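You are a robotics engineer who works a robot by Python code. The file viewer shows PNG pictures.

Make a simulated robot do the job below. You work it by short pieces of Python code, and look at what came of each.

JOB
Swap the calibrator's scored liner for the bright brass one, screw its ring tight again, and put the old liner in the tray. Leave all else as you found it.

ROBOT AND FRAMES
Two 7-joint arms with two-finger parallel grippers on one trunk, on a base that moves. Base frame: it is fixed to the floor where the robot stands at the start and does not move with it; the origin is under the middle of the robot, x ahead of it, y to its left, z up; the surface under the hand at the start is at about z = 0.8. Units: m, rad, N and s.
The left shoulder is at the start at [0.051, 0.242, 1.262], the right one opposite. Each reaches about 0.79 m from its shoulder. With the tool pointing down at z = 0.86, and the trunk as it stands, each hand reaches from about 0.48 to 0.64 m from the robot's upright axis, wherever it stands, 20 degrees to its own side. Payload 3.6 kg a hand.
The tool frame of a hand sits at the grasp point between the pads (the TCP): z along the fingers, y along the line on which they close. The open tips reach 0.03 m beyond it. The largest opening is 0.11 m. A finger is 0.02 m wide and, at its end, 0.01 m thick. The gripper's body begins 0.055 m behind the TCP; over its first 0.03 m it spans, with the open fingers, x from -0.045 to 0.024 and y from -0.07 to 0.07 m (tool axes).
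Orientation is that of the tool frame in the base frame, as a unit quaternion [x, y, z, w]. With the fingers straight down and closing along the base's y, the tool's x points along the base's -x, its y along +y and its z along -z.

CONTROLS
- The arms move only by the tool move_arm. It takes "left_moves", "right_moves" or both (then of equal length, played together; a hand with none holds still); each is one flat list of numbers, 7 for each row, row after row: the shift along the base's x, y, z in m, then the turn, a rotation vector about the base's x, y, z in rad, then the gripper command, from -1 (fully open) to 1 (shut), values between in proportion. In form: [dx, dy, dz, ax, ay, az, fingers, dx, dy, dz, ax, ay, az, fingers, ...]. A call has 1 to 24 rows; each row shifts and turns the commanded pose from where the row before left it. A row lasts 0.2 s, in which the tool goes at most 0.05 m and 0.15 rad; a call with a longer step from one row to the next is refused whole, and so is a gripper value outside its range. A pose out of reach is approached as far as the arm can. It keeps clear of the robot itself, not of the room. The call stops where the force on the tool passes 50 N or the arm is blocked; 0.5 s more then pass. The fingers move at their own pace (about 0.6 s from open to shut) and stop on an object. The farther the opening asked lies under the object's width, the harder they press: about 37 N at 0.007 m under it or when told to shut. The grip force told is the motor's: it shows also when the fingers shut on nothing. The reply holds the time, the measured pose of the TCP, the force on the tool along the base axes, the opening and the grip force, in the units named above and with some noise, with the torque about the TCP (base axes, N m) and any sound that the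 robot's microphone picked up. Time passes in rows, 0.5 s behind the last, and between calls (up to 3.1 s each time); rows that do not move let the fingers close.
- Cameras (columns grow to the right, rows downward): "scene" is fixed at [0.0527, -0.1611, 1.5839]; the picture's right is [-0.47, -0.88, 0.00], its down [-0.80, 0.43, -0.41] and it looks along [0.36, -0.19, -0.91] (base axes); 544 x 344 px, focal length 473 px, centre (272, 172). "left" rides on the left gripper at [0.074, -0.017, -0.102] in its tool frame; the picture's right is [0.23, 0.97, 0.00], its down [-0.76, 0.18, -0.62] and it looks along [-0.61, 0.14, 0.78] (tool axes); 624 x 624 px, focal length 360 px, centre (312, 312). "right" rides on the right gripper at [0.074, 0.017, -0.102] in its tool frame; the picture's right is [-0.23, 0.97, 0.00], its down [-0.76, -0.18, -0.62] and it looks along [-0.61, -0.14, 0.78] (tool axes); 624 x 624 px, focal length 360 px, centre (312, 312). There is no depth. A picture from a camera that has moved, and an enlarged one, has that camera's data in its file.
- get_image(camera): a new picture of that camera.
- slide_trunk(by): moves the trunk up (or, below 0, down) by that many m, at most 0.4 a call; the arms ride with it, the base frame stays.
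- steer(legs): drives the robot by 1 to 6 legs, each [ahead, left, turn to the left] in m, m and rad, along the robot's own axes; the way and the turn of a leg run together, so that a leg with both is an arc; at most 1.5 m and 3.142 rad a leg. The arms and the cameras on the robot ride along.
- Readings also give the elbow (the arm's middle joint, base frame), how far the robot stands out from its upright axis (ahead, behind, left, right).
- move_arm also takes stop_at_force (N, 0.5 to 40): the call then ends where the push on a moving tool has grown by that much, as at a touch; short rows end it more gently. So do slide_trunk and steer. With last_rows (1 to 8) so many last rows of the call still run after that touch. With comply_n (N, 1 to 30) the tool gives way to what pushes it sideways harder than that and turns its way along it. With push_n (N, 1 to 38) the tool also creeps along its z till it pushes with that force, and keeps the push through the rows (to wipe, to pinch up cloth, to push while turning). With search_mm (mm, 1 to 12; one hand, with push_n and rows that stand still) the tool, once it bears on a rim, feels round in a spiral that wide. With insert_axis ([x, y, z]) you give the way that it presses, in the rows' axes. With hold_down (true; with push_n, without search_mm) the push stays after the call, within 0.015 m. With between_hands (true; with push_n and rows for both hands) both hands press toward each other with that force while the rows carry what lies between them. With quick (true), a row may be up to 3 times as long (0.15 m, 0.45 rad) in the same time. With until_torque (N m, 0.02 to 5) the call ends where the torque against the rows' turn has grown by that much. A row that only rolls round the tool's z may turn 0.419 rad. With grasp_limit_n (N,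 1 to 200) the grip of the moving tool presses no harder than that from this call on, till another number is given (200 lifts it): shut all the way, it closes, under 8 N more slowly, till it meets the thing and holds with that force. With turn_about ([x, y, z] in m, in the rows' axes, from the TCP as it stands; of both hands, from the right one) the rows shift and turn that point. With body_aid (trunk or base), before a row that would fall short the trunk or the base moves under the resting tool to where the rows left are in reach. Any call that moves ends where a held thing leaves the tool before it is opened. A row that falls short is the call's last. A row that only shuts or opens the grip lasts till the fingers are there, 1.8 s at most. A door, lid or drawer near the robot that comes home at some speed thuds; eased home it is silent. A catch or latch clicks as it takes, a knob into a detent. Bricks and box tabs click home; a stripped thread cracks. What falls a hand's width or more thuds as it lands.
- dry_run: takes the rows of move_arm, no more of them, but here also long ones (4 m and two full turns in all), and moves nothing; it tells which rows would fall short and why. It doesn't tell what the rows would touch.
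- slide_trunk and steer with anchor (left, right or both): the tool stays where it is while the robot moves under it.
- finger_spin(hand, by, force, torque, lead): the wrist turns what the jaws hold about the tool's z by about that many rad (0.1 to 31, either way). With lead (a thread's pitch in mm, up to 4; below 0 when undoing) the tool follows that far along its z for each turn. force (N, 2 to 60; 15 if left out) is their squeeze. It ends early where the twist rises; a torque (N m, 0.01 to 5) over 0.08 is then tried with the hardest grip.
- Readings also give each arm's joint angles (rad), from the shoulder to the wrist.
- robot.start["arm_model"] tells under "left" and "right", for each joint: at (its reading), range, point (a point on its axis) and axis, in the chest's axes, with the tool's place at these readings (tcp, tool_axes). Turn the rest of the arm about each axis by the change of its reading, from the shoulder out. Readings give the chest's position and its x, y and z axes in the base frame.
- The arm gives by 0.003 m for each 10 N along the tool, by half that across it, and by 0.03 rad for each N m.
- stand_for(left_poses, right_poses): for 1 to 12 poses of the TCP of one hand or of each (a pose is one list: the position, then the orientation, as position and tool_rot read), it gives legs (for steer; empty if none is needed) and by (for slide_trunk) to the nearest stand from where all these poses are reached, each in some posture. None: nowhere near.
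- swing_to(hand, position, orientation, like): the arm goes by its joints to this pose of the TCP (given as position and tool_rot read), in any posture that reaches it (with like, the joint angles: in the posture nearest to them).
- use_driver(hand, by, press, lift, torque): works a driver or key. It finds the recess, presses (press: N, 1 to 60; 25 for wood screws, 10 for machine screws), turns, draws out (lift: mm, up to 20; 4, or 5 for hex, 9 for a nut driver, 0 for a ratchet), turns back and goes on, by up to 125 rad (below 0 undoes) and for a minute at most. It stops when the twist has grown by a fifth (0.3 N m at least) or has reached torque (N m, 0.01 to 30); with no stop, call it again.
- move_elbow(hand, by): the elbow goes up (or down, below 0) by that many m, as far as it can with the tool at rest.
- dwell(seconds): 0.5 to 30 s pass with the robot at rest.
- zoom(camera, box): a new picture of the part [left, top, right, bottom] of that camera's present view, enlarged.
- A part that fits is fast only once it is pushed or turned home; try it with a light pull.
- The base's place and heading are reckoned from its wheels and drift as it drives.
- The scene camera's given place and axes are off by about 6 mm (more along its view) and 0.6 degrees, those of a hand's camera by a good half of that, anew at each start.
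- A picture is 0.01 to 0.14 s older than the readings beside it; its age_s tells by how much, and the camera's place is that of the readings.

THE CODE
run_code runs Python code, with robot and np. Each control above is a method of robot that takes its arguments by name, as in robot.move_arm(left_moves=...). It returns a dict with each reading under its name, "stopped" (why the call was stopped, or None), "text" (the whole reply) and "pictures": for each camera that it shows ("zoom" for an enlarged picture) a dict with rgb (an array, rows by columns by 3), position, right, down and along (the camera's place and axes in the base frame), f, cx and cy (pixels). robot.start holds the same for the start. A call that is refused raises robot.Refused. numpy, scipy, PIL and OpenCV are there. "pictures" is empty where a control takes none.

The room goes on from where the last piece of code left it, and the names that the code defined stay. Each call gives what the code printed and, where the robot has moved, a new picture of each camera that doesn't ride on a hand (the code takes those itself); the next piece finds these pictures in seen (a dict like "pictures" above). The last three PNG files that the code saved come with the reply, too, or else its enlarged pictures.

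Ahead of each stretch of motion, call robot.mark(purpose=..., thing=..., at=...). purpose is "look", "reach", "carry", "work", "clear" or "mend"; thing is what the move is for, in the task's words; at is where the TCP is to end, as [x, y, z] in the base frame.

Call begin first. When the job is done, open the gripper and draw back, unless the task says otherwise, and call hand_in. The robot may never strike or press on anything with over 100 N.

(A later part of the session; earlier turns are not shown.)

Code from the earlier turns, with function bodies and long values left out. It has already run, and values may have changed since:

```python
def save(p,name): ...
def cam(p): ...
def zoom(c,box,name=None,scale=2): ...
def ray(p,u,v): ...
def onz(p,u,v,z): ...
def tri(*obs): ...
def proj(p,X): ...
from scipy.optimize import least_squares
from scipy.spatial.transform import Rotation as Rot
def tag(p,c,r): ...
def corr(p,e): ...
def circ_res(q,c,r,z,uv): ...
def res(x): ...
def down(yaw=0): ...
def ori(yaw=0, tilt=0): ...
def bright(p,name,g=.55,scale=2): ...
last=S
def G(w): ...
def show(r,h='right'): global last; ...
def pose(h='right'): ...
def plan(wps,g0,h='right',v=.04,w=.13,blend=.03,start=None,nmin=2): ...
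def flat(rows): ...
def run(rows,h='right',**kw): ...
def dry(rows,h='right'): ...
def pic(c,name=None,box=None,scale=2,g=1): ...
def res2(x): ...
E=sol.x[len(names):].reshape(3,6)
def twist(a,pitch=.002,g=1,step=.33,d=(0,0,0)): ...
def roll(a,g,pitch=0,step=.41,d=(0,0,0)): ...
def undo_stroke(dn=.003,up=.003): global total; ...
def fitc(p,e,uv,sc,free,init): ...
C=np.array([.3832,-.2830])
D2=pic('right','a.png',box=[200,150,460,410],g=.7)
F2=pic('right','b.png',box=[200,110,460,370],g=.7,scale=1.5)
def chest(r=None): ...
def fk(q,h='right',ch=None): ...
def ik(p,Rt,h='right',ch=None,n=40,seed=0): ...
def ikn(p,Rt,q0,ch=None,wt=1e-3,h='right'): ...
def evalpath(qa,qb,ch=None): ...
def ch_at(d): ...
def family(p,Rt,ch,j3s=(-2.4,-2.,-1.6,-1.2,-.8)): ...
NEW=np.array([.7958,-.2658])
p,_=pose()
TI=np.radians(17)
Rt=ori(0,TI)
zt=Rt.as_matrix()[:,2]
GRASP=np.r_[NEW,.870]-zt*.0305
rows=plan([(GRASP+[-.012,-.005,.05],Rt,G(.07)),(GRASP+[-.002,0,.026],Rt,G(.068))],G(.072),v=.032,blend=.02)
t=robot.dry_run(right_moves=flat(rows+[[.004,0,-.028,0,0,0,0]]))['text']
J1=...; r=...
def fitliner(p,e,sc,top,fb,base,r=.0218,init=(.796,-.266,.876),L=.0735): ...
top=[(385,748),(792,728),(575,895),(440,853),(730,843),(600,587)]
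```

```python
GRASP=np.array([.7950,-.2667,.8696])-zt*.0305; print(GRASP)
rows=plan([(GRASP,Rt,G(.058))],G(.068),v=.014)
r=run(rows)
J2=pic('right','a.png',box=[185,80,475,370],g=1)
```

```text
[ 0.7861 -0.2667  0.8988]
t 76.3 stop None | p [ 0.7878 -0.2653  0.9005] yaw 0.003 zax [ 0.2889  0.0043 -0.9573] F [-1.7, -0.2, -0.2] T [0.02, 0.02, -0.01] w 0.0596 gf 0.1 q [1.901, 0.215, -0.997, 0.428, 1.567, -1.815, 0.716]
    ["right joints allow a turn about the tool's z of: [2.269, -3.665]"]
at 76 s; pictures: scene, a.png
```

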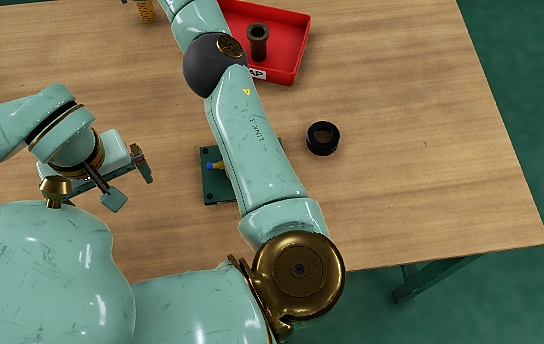

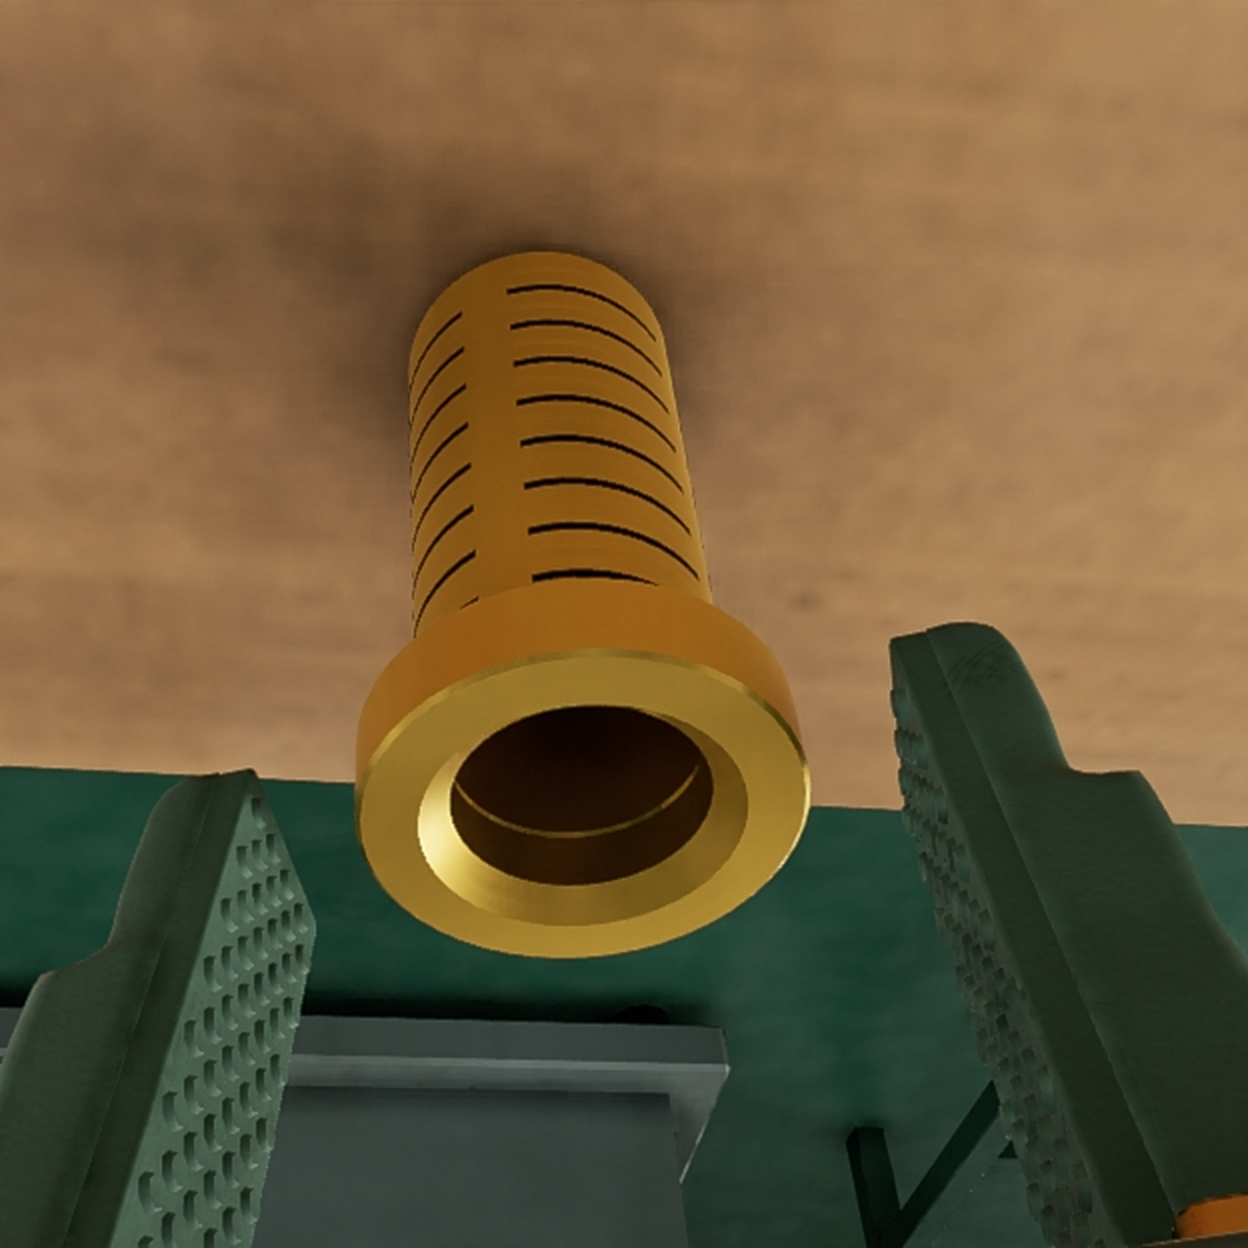

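```python
x,rs=fitliner(J2,E[2],2,[(356,812),(811,792),(570,959),(420,917),(740,903),(597,648)],[(595,581)],[(542,251),(455,281),(630,283)]); print(x,rs)
tip=J2['tcp']+J2['R'][:,2]*.0305; print('tip',tip,'rel',tip-x)
d=np.array([.001,0,-.0068])-(tip-x); print(d)
if np.abs(d).max()<.004:
    r=run([list(d)+[0,0,0,G(.054)],[0,0,0,0,0,0,G(.05)],[0,0,0,0,0,0,1]])
    J3=pic('right','a.png',box=[185,80,475,370],g=1)
```

```text
[ 0.7945 -0.2668  0.8769] [-0.3 -0.2 -1.   1.1  0.8 -1.   2.4 -0.5 -0.4 -0.3]
tip [ 0.7966 -0.2652  0.8713] rel [ 0.0022  0.0016 -0.0056]
[-0.0012 -0.0016 -0.0012]
t 77.7 stop None | p [ 0.7876 -0.2677  0.8996] yaw 0.002 zax [ 0.2871  0.0003 -0.9579] F [-0.9, 1.1, 0.1] T [0.03, 0.02, 0.0] w 0.0427 gf 37.3 q [1.894, 0.229, -0.995, 0.456, 1.569, -1.826, 0.731]
    ["right joints allow a turn about the tool's z of: [2.269, -3.665]"]
at 78 s; pictures: scene, a.png
```

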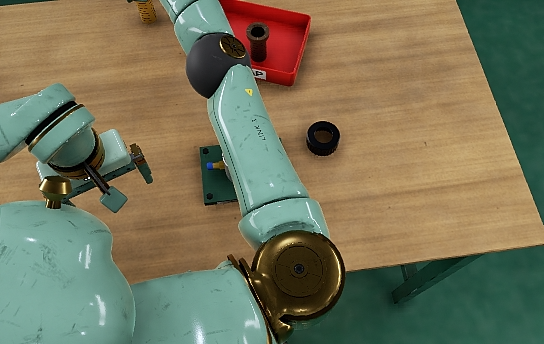

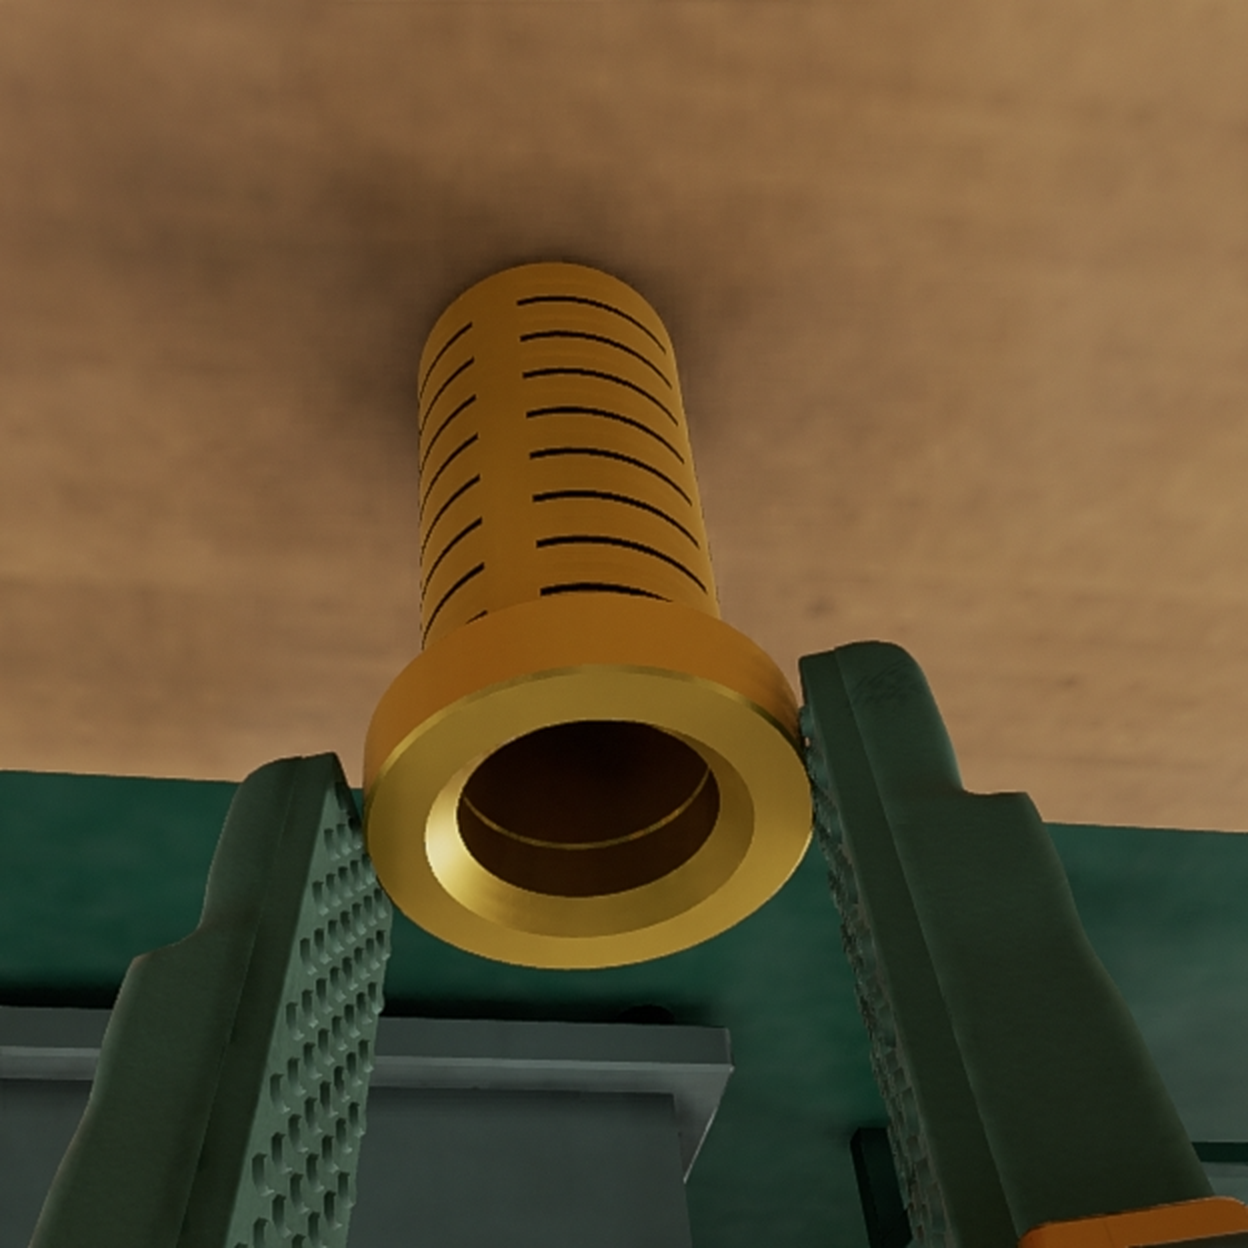

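```python
x,rs=fitliner(J3,E[2],2,[(364,826),(814,805),(575,969),(428,930),(745,914),(602,664)],[(602,595)],[(552,262),(465,292),(640,294)]); print(x,rs)
TOP_T=J3['R'].T@(x-J3['tcp']); AX_T=J3['R'].T@np.array([0,0,-1.]); RG=Rot.from_matrix(J3['R']); print(TOP_T,AX_T)
p,_=pose()
robot.mark(purpose='carry',thing='bright brass liner',at=(np.r_[C,.904]-J3['R']@TOP_T).tolist())
rows=plan([(p+[-.002,0,.03],[0,0,0],1),([.675,-.268,.965],[0,0,0],1)],1,v=.03,blend=.02); dry(rows)
r=run(rows)
J4=pic('right','a.png',box=[185,80,475,370],g=1,scale=1)
if not r['stopped'] and r['right_grip_width']>.04:
    r=show(robot.slide_trunk(by=.24,anchor='right')); print(r['text'])
    J5=pic('right','b.png',box=[185,80,475,370],g=1)
```

```text
[ 0.7934 -0.2679  0.8773] [ 0.3  0.8 -0.9  0.5  0.9 -0.5  2.1 -0.8  0.  -1.2]
[ 0.0008 -0.0002  0.023 ] [0.2871 0.0003 0.9579]
7 every row is in reach
t 79.5 stop None | p [ 0.6742 -0.2674  0.9643] yaw -0.000 zax [ 0.289   0.     -0.9573] F [-0.4, -0.8, -2.1] T [0.01, 0.03, -0.01] w 0.0427 gf 37.2 q [1.855, 0.649, -1.044, 1.386, 2.065, -2.283, 1.452]
    ["right joints allow a turn about the tool's z of: [1.745, -4.712]"]
t 83.7 stop None | p [ 0.6745 -0.2678  0.9642] yaw 0.002 zax [ 0.289   0.0003 -0.9573] F [0.1, 0.6, -3.6] T [0.0, 0.04, -0.03] w 0.0427 gf 36.3 q [1.274, 0.358, -1.042, 0.747, 1.401, -1.515, 0.75]
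time: 83.7
left_position: [0.4055, -0.0691, 1.1614]
left_tool_rot: [0.0, 1.0, 0.0, 0.001]
left_wrist_force: [0.2, 0.5, 0.5]
left_torque: [0.02, -0.01, -0.03]
left_grip_width: 0.1102
left_grasp_force: 0.0
left_joint angles: [2.105, -0.016, -1.81, 1.499, -1.599, 1.651, -2.222]
left_elbow: [0.3319, 0.2088, 1.3911]
right_position: [0.6745, -0.2678, 0.9642]
right_tool_rot: [-0.001, 0.989, 0.0, 0.146]
right_wrist_force: [0.1, 0.6, -3.6]
right_torque: [0.0, 0.04, -0.03]
right_grip_width: 0.0427
right_grasp_force: 36.3
right_joint angles: [1.274, 0.358, -1.042, 0.747, 1.401, -1.515, 0.75]
right_elbow: [0.3368, -0.3266, 1.1658]
trunk travel left (down, up): [-0.378, 0.385]
robot x, y, heading: [0.0012, 0.0031, 0.0]
stands out: [0.7, 0.271, 0.299, 0.401]
chest position: [0.0311, -0.001, 1.2658]
chest axes: [[0.9962, 0.0, -0.0867], [0.0, 1.0, 0.0001], [0.0867, -0.0001, 0.9962]]
at 84 s; pictures: scene, a.png, b.png
```

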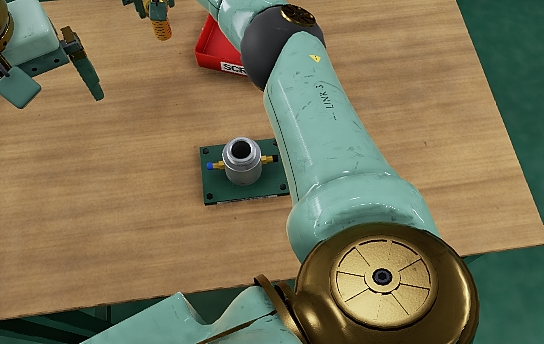

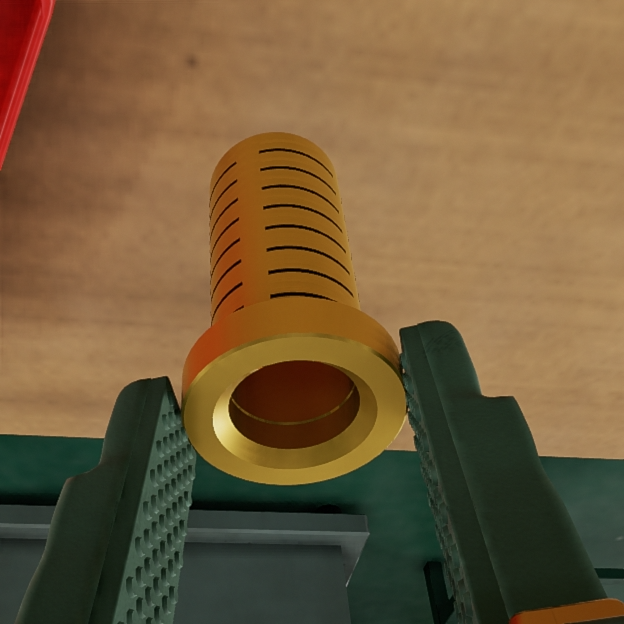

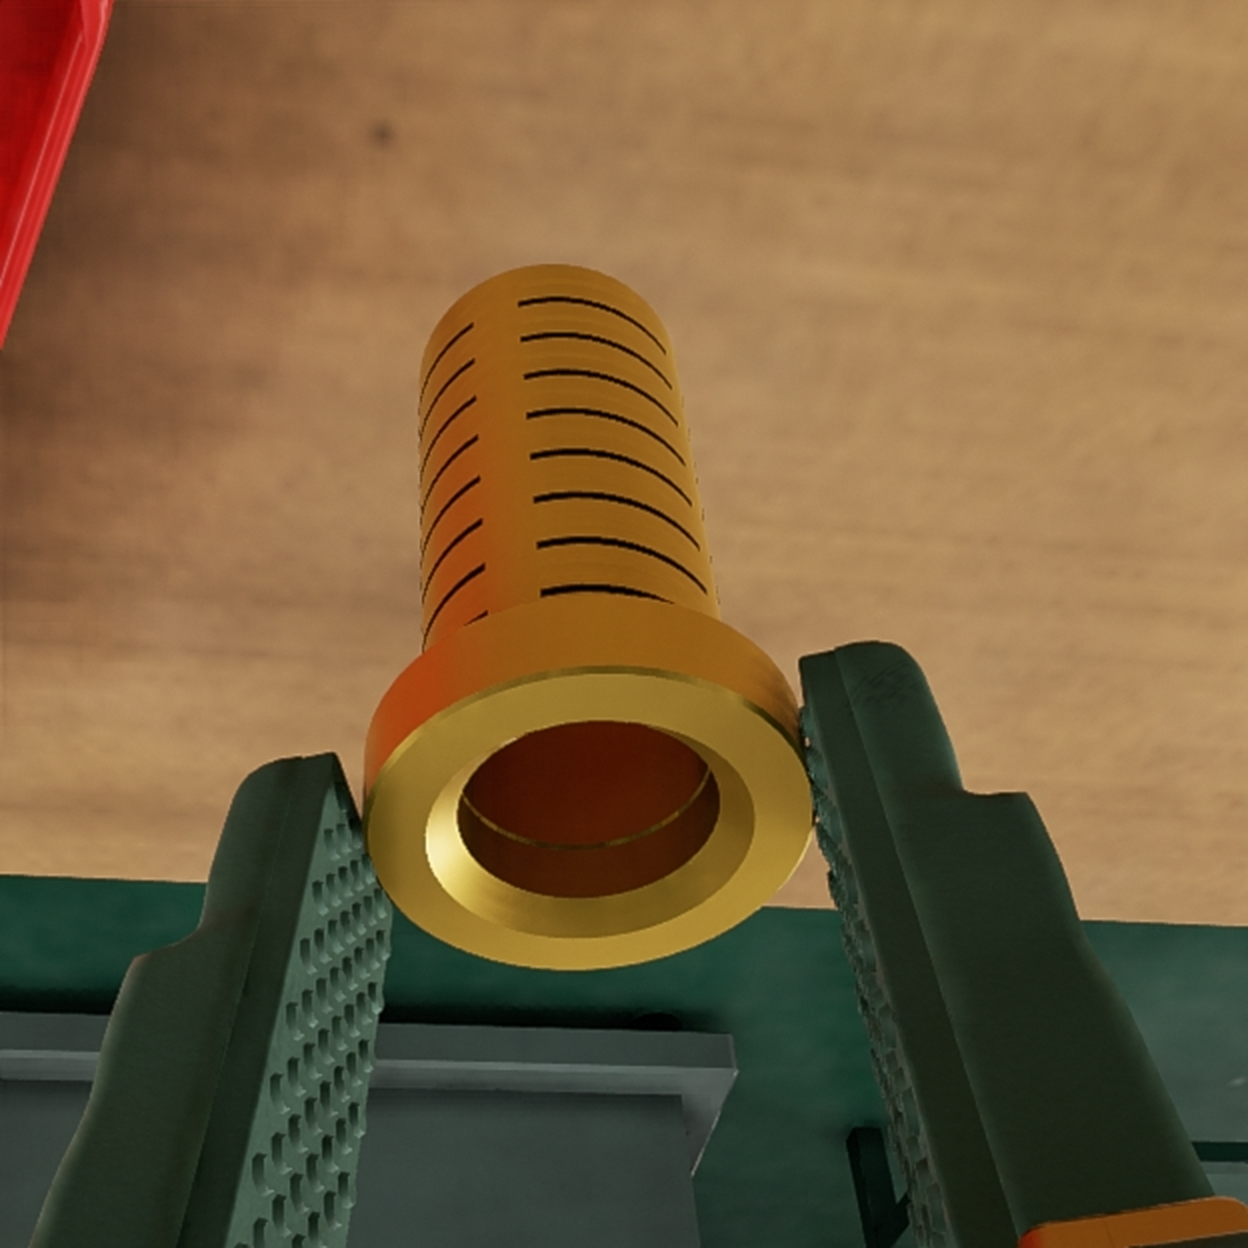

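```python
RI=Rot.from_rotvec([0,0,.3])*RG
CB=np.array([.3826,-.2831])
def tcp_for(ztop): return np.r_[CB,ztop]-RI.as_matrix()@TOP_T
pre=tcp_for(.894+.008+.0735); print(pre)
rows=plan([([.52,-.277,1.018],Rot.from_rotvec([0,0,.15])*RG,1),(pre+[.006,0,.02],RI,1),(pre,RI,1)],1,v=.036,blend=.02)
t=robot.dry_run(right_moves=flat(rows+[[0,0,-.04,0,0,0,1]]*2))['text']; print(t)
if t.startswith('every'):
    r=run(rows)
    K1=pic('right','a.png',box=[185,80,475,370],g=.8)
    K2=pic('scene','b.png',box=[197,112,287,182],g=.8)
    K3=pic('left','c.png',box=[0,0,160,160],g=.8,scale=1.5)
```

```text
[ 0.377  -0.2846  0.9978]
every row is in reach
t 86.2 stop None | p [ 0.3751 -0.2851  0.9969] yaw 0.302 zax [ 0.2733  0.0857 -0.9581] F [0.5, -0.1, -2.2] T [-0.02, 0.03, 0.0] w 0.0427 gf 36.9 q [0.869, 1.255, -1.028, 2.332, 1.545, -1.611, 1.213]
    ["right joints allow a turn about the tool's z of: [1.745, -4.189]"]
at 86 s; pictures: scene, a.png, b.png, c.png
```

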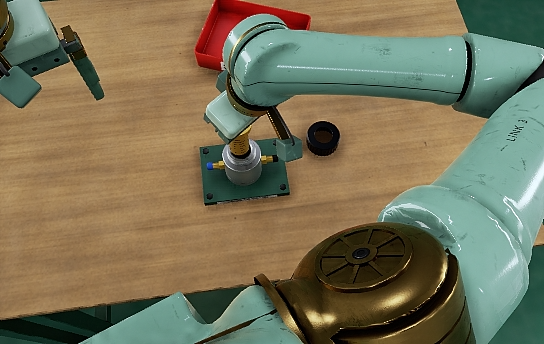

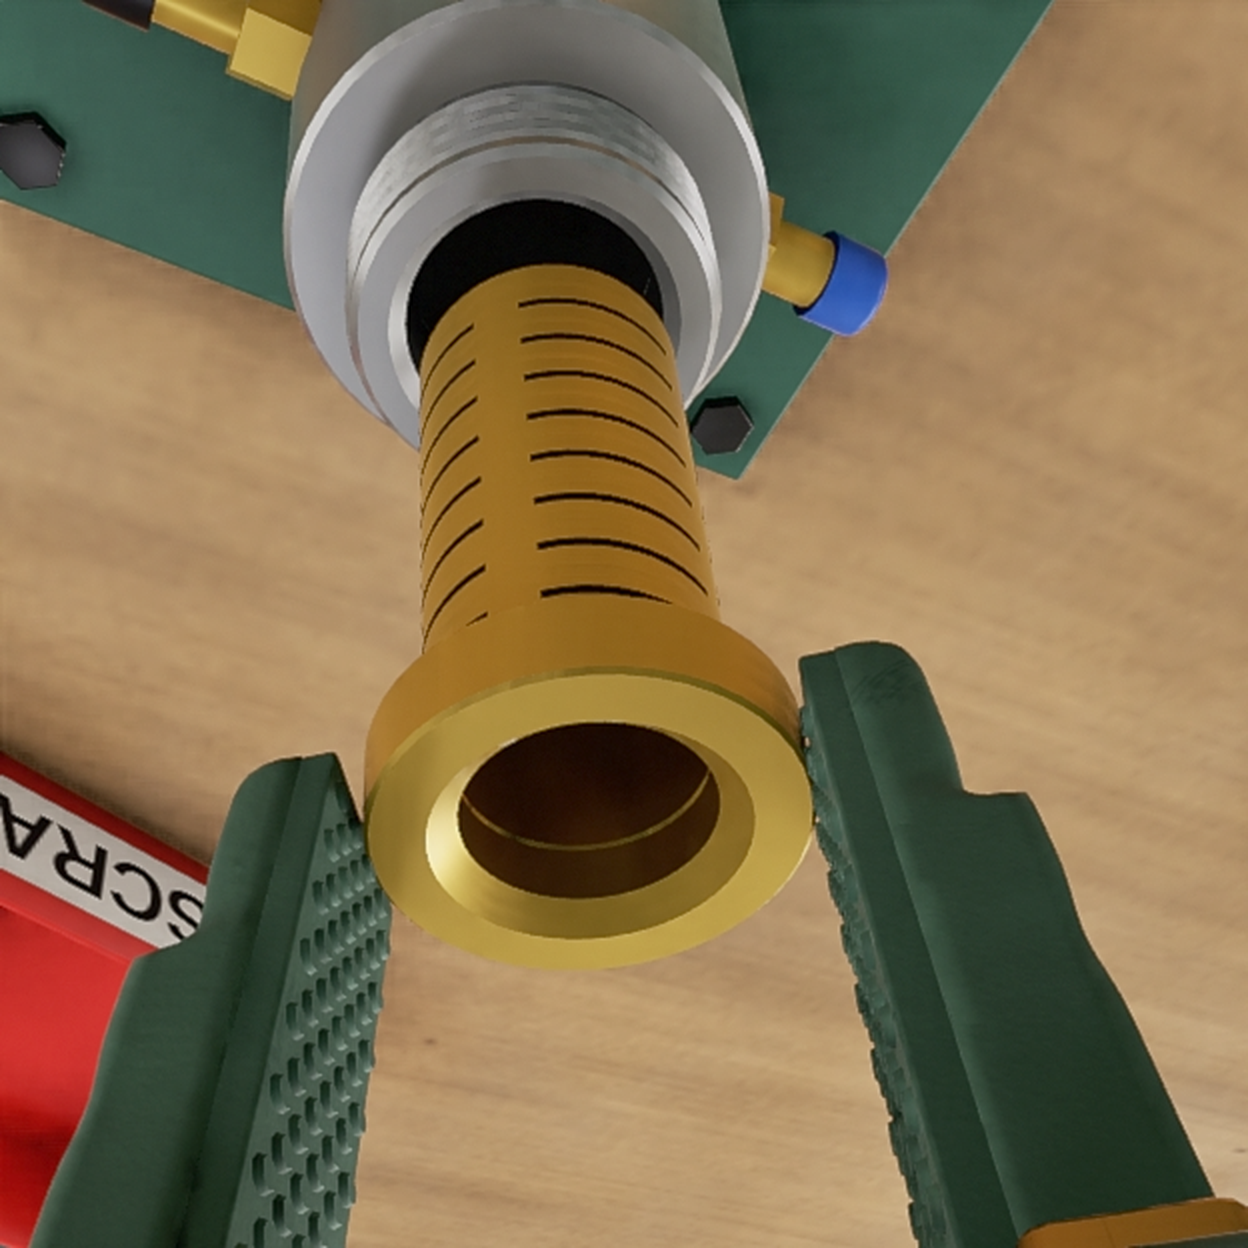

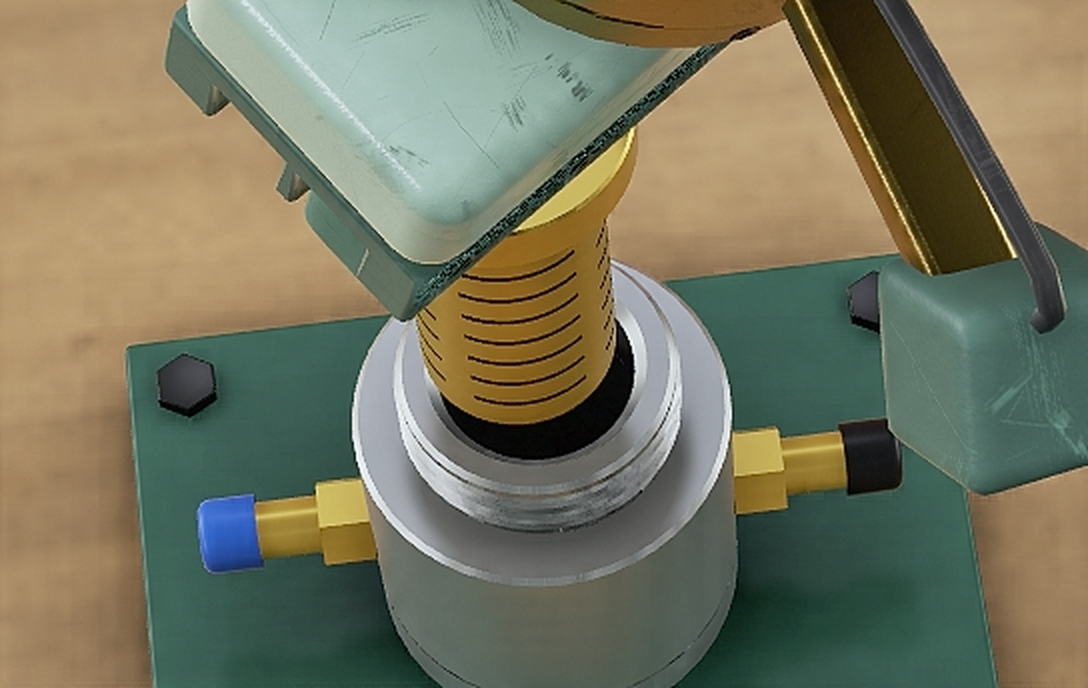

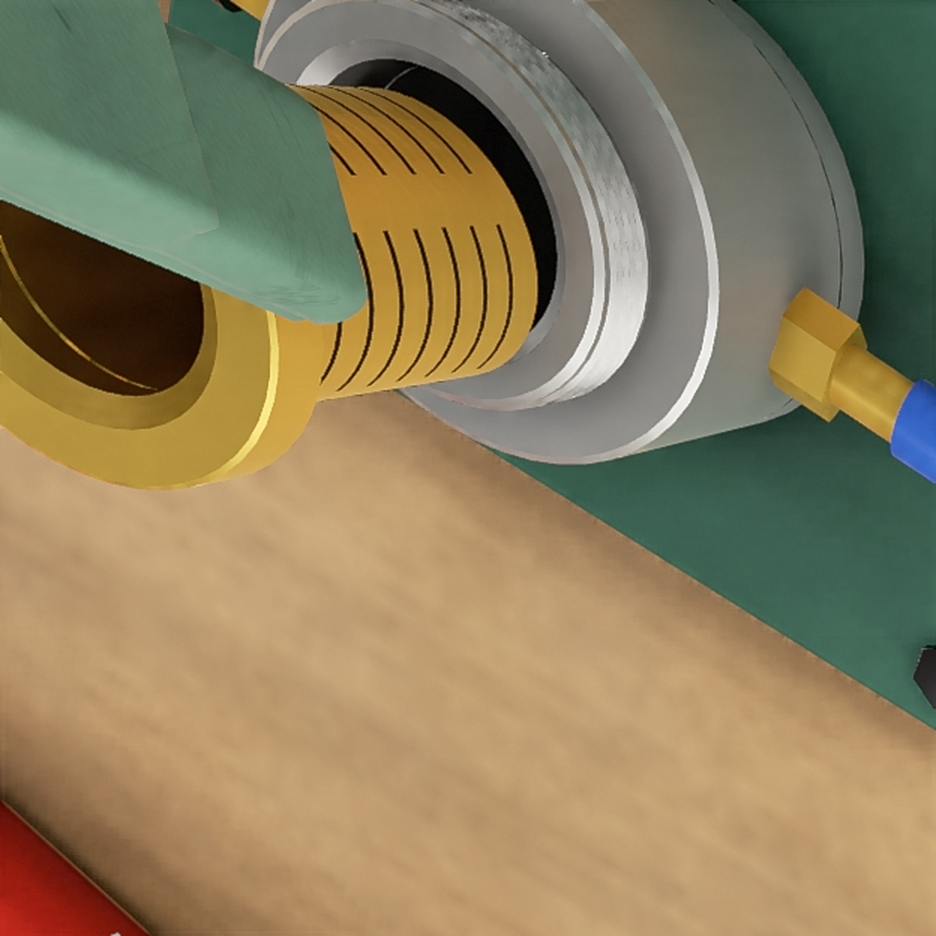

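```python
V=[(K1,2,2,[(405,325),(440,245),(540,199),(620,225),(663,300)],[(552,264),(465,293),(640,295)]),
(K2,0,2,[(450,420),(490,449),(540,459),(600,437),(635,370)],[(445,393),(480,418),(520,424),(570,411),(605,378)]),
(K3,1,1.5,[(335,82),(395,59),(480,102),(535,180),(556,260),(545,315)],[(420,101),(480,152),(525,225),(538,290),(520,350)])]
def f(x):
    o=[]
    for i,(p,ci,sc,bo,li) in enumerate(V):
        q=corr(p,E[ci]); c=x[4+2*i:6+2*i]
        o+=list(circ_res(q,c,x[3],.892,np.array(bo)/sc))+list(circ_res(q,c+x[:2],.016,.892+x[2],np.array(li)/sc))
    return o
s=least_squares(f,np.r_[0,0,.01,.0168,CB,CB,CB],x_scale=.001); print(s.x,np.round(s.fun,1)); OFF=s.x[:3]
```

```text
[ 0.0027  0.0012  0.0083  0.0163  0.3815 -0.2832  0.3823 -0.2827  0.3825
 -0.2839] [-0.6  1.  -0.4 -0.5  0.6  0.3 -0.1 -0.3 -1.3  0.2 -0.2 -0.2 -0.1  0.8
  0.   0.3  0.  -0.   0.9 -1.3 -0.2  1.6  0.7 -0.7 -1.3  0.7  0.2 -0.2
 -0.7]
at 86 s; pictures: none, as the robot has not moved
```

```python
W=[dict(p=K1,ci=2,sc=2,bore=V[0][3],foot=V[0][4],sil=[(419,380),(423,645),(678,360),(719,612)],top=[(364,826),(814,805),(575,970),(428,931),(745,915),(602,665)],bar=[(284,215),(770,210)],neck=[(530,84)]),
dict(p=K2,ci=0,sc=2,bore=V[1][3],foot=V[1][4],sil=[(418,335),(610,220),(617,335)],top=[(636,135),(600,194),(515,234)],bar=[(352,420),(733,405),(540,585)],neck=[(540,531)]),
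dict(p=K3,ci=1,sc=1.5,bore=V[2][3],foot=V[2][4],sil=[(290,84),(375,87),(320,401),(480,374)],top=[(165,489),(50,458),(277,340),(250,443)],bar=[(719,280),(570,464),(660,100)],neck=[(650,260)])]
def f(x):
    o=[]
    for i,w in enumerate(W):
        q=corr(w['p'],E[w['ci']]); c=x[9+2*i:11+2*i]; sc=w['sc']; a=lambda k:np.array(w[k])/sc
        foot=np.r_[c+x[:2],.892+x[2]]; top=np.r_[c+x[3:5],.892+x[5]]; ax=(top-foot)/np.linalg.norm(top-foot)
        o+=list(circ_res(q,c,x[6],x[7],a('bore')))+list(circ_res(q,c,.0319,.876,a('bar')))+list(circ_res(q,c,.0234,.8786,a('neck')))
        o+=list(circ_res(q,foot,x[8],foot[2],a('foot')))+list(circ_res(q,top,.0218,top[2]-.0005,a('top')))
        for u in a('sil'):
            O,d=ray(q,*u); n=np.cross(d,ax); n/=np.linalg.norm(n); o.append((abs(n@(foot-O))-x[8])*q['f']/np.linalg.norm(foot-O))
    return o
s=least_squares(f,np.r_[0,0,.01,0,0,.083,.0165,.892,.016,CB,CB,CB],x_scale=.001); print(s.x,np.round(s.fun,1)); print(np.sqrt(np.diag(np.linalg.inv(s.jac.T@s.jac))))
```

```text
[ 0.0025  0.0013  0.0088  0.0027  0.0008  0.0824  0.0164  0.892   0.0161
  0.3815 -0.2832  0.3824 -0.2828  0.3826 -0.284 ] [-0.3  1.1 -0.5 -0.6  0.7 -0.7  0.4  0.9  0.  -0.6  0.2  0.5 -0.1 -0.9
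  0.7  0.4 -0.7 -0.1 -0.8  0.3 -0.7 -1.4  0.  -0.4 -0.3  0.1 -0.4 -1.3
 -0.2  0.3  1.   0.   0.3 -0.   0.  -0.5 -0.   0.6  0.8  0.3 -0.5  0.9
 -1.5 -0.4  1.5  0.8 -0.2 -1.3 -0.4  0.1 -0.1 -0.8  0.9  0.2 -0.3 -0.6
 -0.5 -1.2 -1.3  1.5  0.4  0.4 -0.3 -0.3]
[0.0001 0.0001 0.0004 0.0001 0.0001 0.0002 0.0001 0.0003 0.0001 0.0001
 0.0001 0.0001 0.0001 0.0001 0.0001]
at 86 s; pictures: none, as the robot has not moved
```

```python
def cam_tcp(p):
    Rc=np.array([p['right'],p['down'],p['along']]).T
    Rtc=np.array([[-0.23,0.97,0],[-.76,-.18,-.62],[-.61,-.14,.78]]).T; U,_,Vt=np.linalg.svd(Rtc); Rtc=U@Vt
    return np.array(p['position'])-Rc@Rtc.T@np.array([.074,.017,-.102])
for k in (J2,J3,K1): print(cam_tcp(k),k['tcp'])
r=run([[-.0026,-.0011,-.002,0,0,0,1],[0,0,-.0025,0,0,0,1],[0,0,0,0,0,0,1]])
K4=pic('right','a.png',box=[185,80,475,370],g=.8)
K5=pic('scene','b.png',box=[197,112,287,182],g=.8)
K6=pic('left','c.png',box=[0,0,160,160],g=.8,scale=1.5)
print(cam_tcp(K4))
```

```text
[ 0.7881 -0.2662  0.8996] [ 0.7878 -0.2653  0.9005]
[ 0.7858 -0.2675  0.8993] [ 0.7876 -0.2677  0.8996]
[ 0.3765 -0.2842  0.9967] [ 0.3751 -0.2851  0.9969]
t 86.9 stop None | p [ 0.3734 -0.2858  0.9945] yaw 0.305 zax [ 0.2747  0.0882 -0.9575] F [-0.5, -0.4, -2.2] T [-0.04, 0.05, -0.01] w 0.0427 gf 36.8 q [0.857, 1.262, -1.03, 2.335, 1.531, -1.595, 1.208]
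    ["right joints allow a turn about the tool's z of: [1.745, -4.189]"]
[ 0.373  -0.2852  0.9945]
at 87 s; pictures: scene, a.png, b.png, c.png
```

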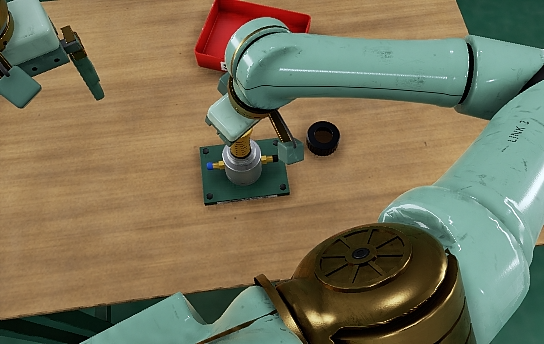

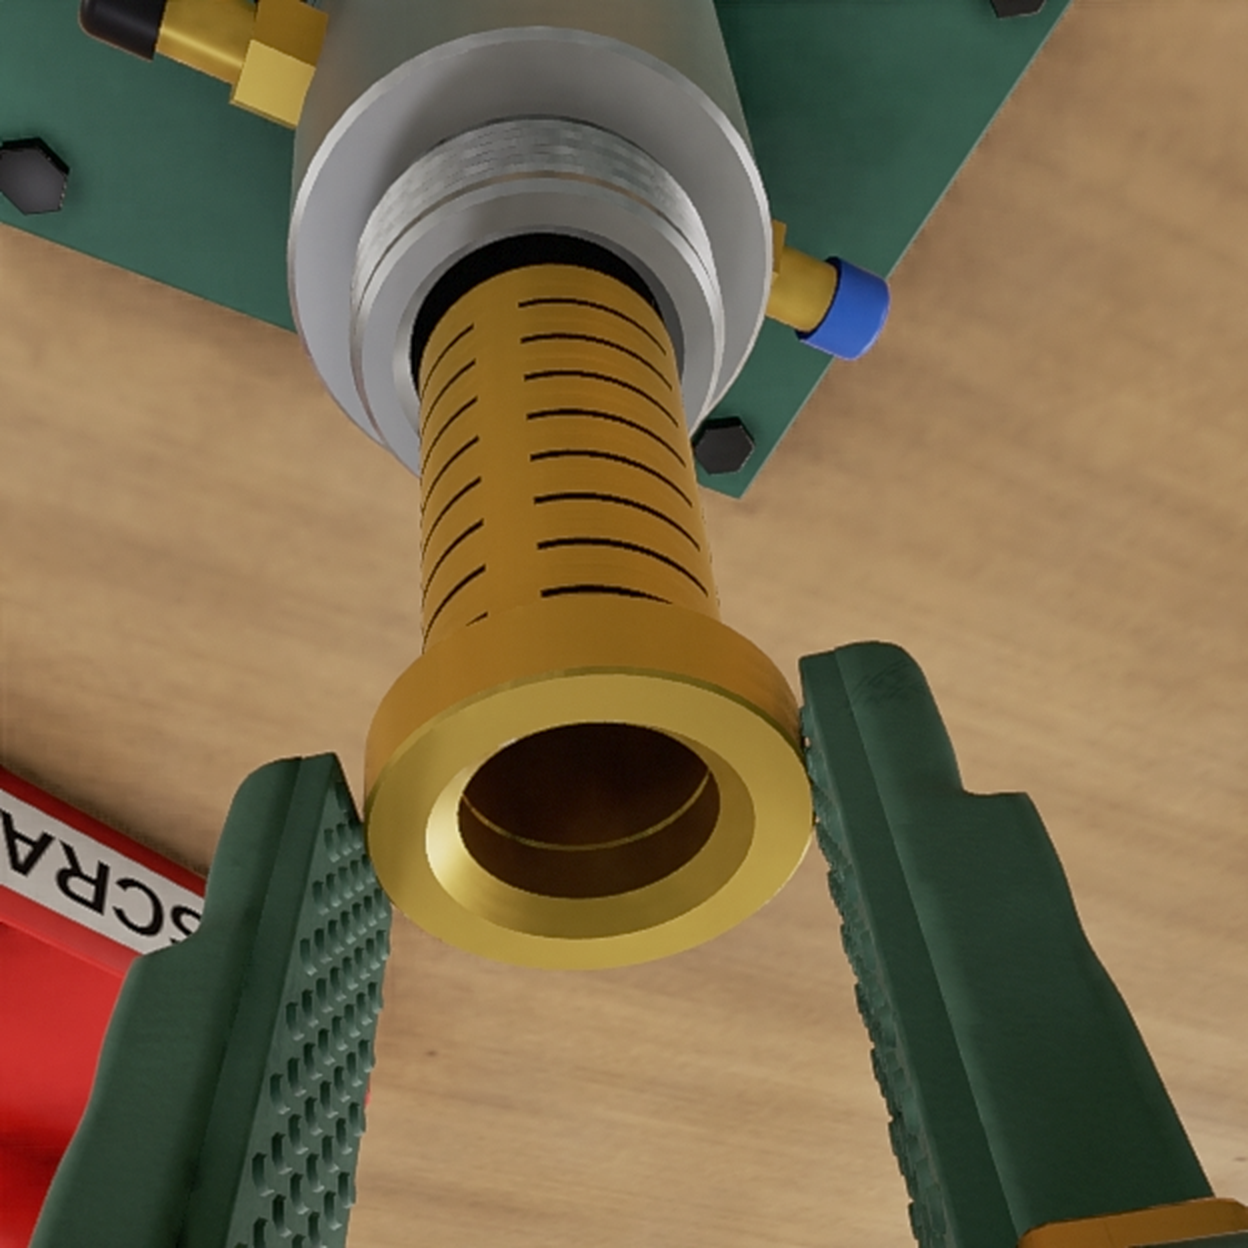

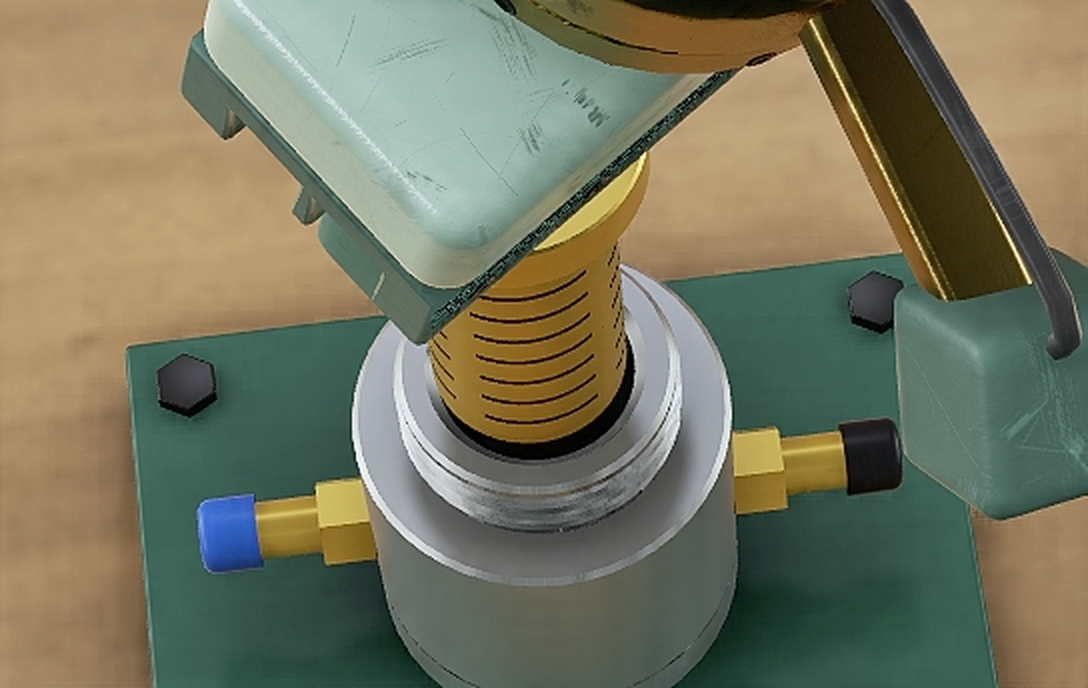

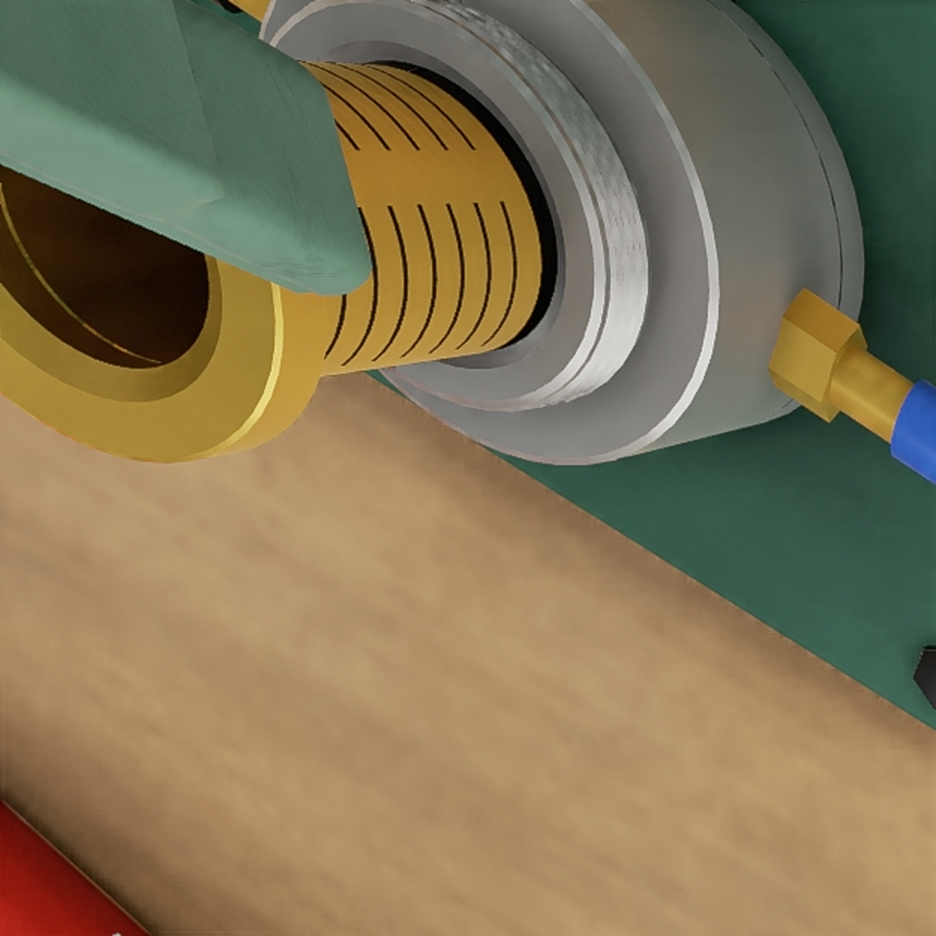

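```python
r=run([[0,0,-.003,0,0,0,1]]*4+[[0,0,-.005,0,0,0,1]]*10+[[0,0,-.002,0,0,0,1]]*7,stop_at_force=7)
K4=pic('right','a.png',box=[185,80,475,370],g=.8)
K5=pic('scene','b.png',box=[197,112,287,182],g=.8)
K6=pic('left','c.png',box=[0,0,160,160],g=.8,scale=1.5)
```

```text
t 91.1 stop stopped in row 19 (right hand): the force on the tool changed by as much as was asked; the commanded pose now lies on the row's line, as far along as the tool got | p [ 0.3731 -0.2856  0.9262] yaw 0.302 zax [ 0.2733  0.0857 -0.9581] F [-0.7, 0.0, -2.4] T [0.01, 0.02, 0.01] w 0.0427 gf 37.3 q [0.712, 1.201, -1.087, 2.229, 1.292, -1.435, 1.138]
    ["right joints allow a turn about the tool's z of: [1.92, -4.189]", "stopped in row 19 (right hand): the force on the tool changed by as much as was asked; the commanded pose now lies on the row's line, as far along as the tool got"]
at 91 s; pictures: scene, a.png, b.png, c.png
```

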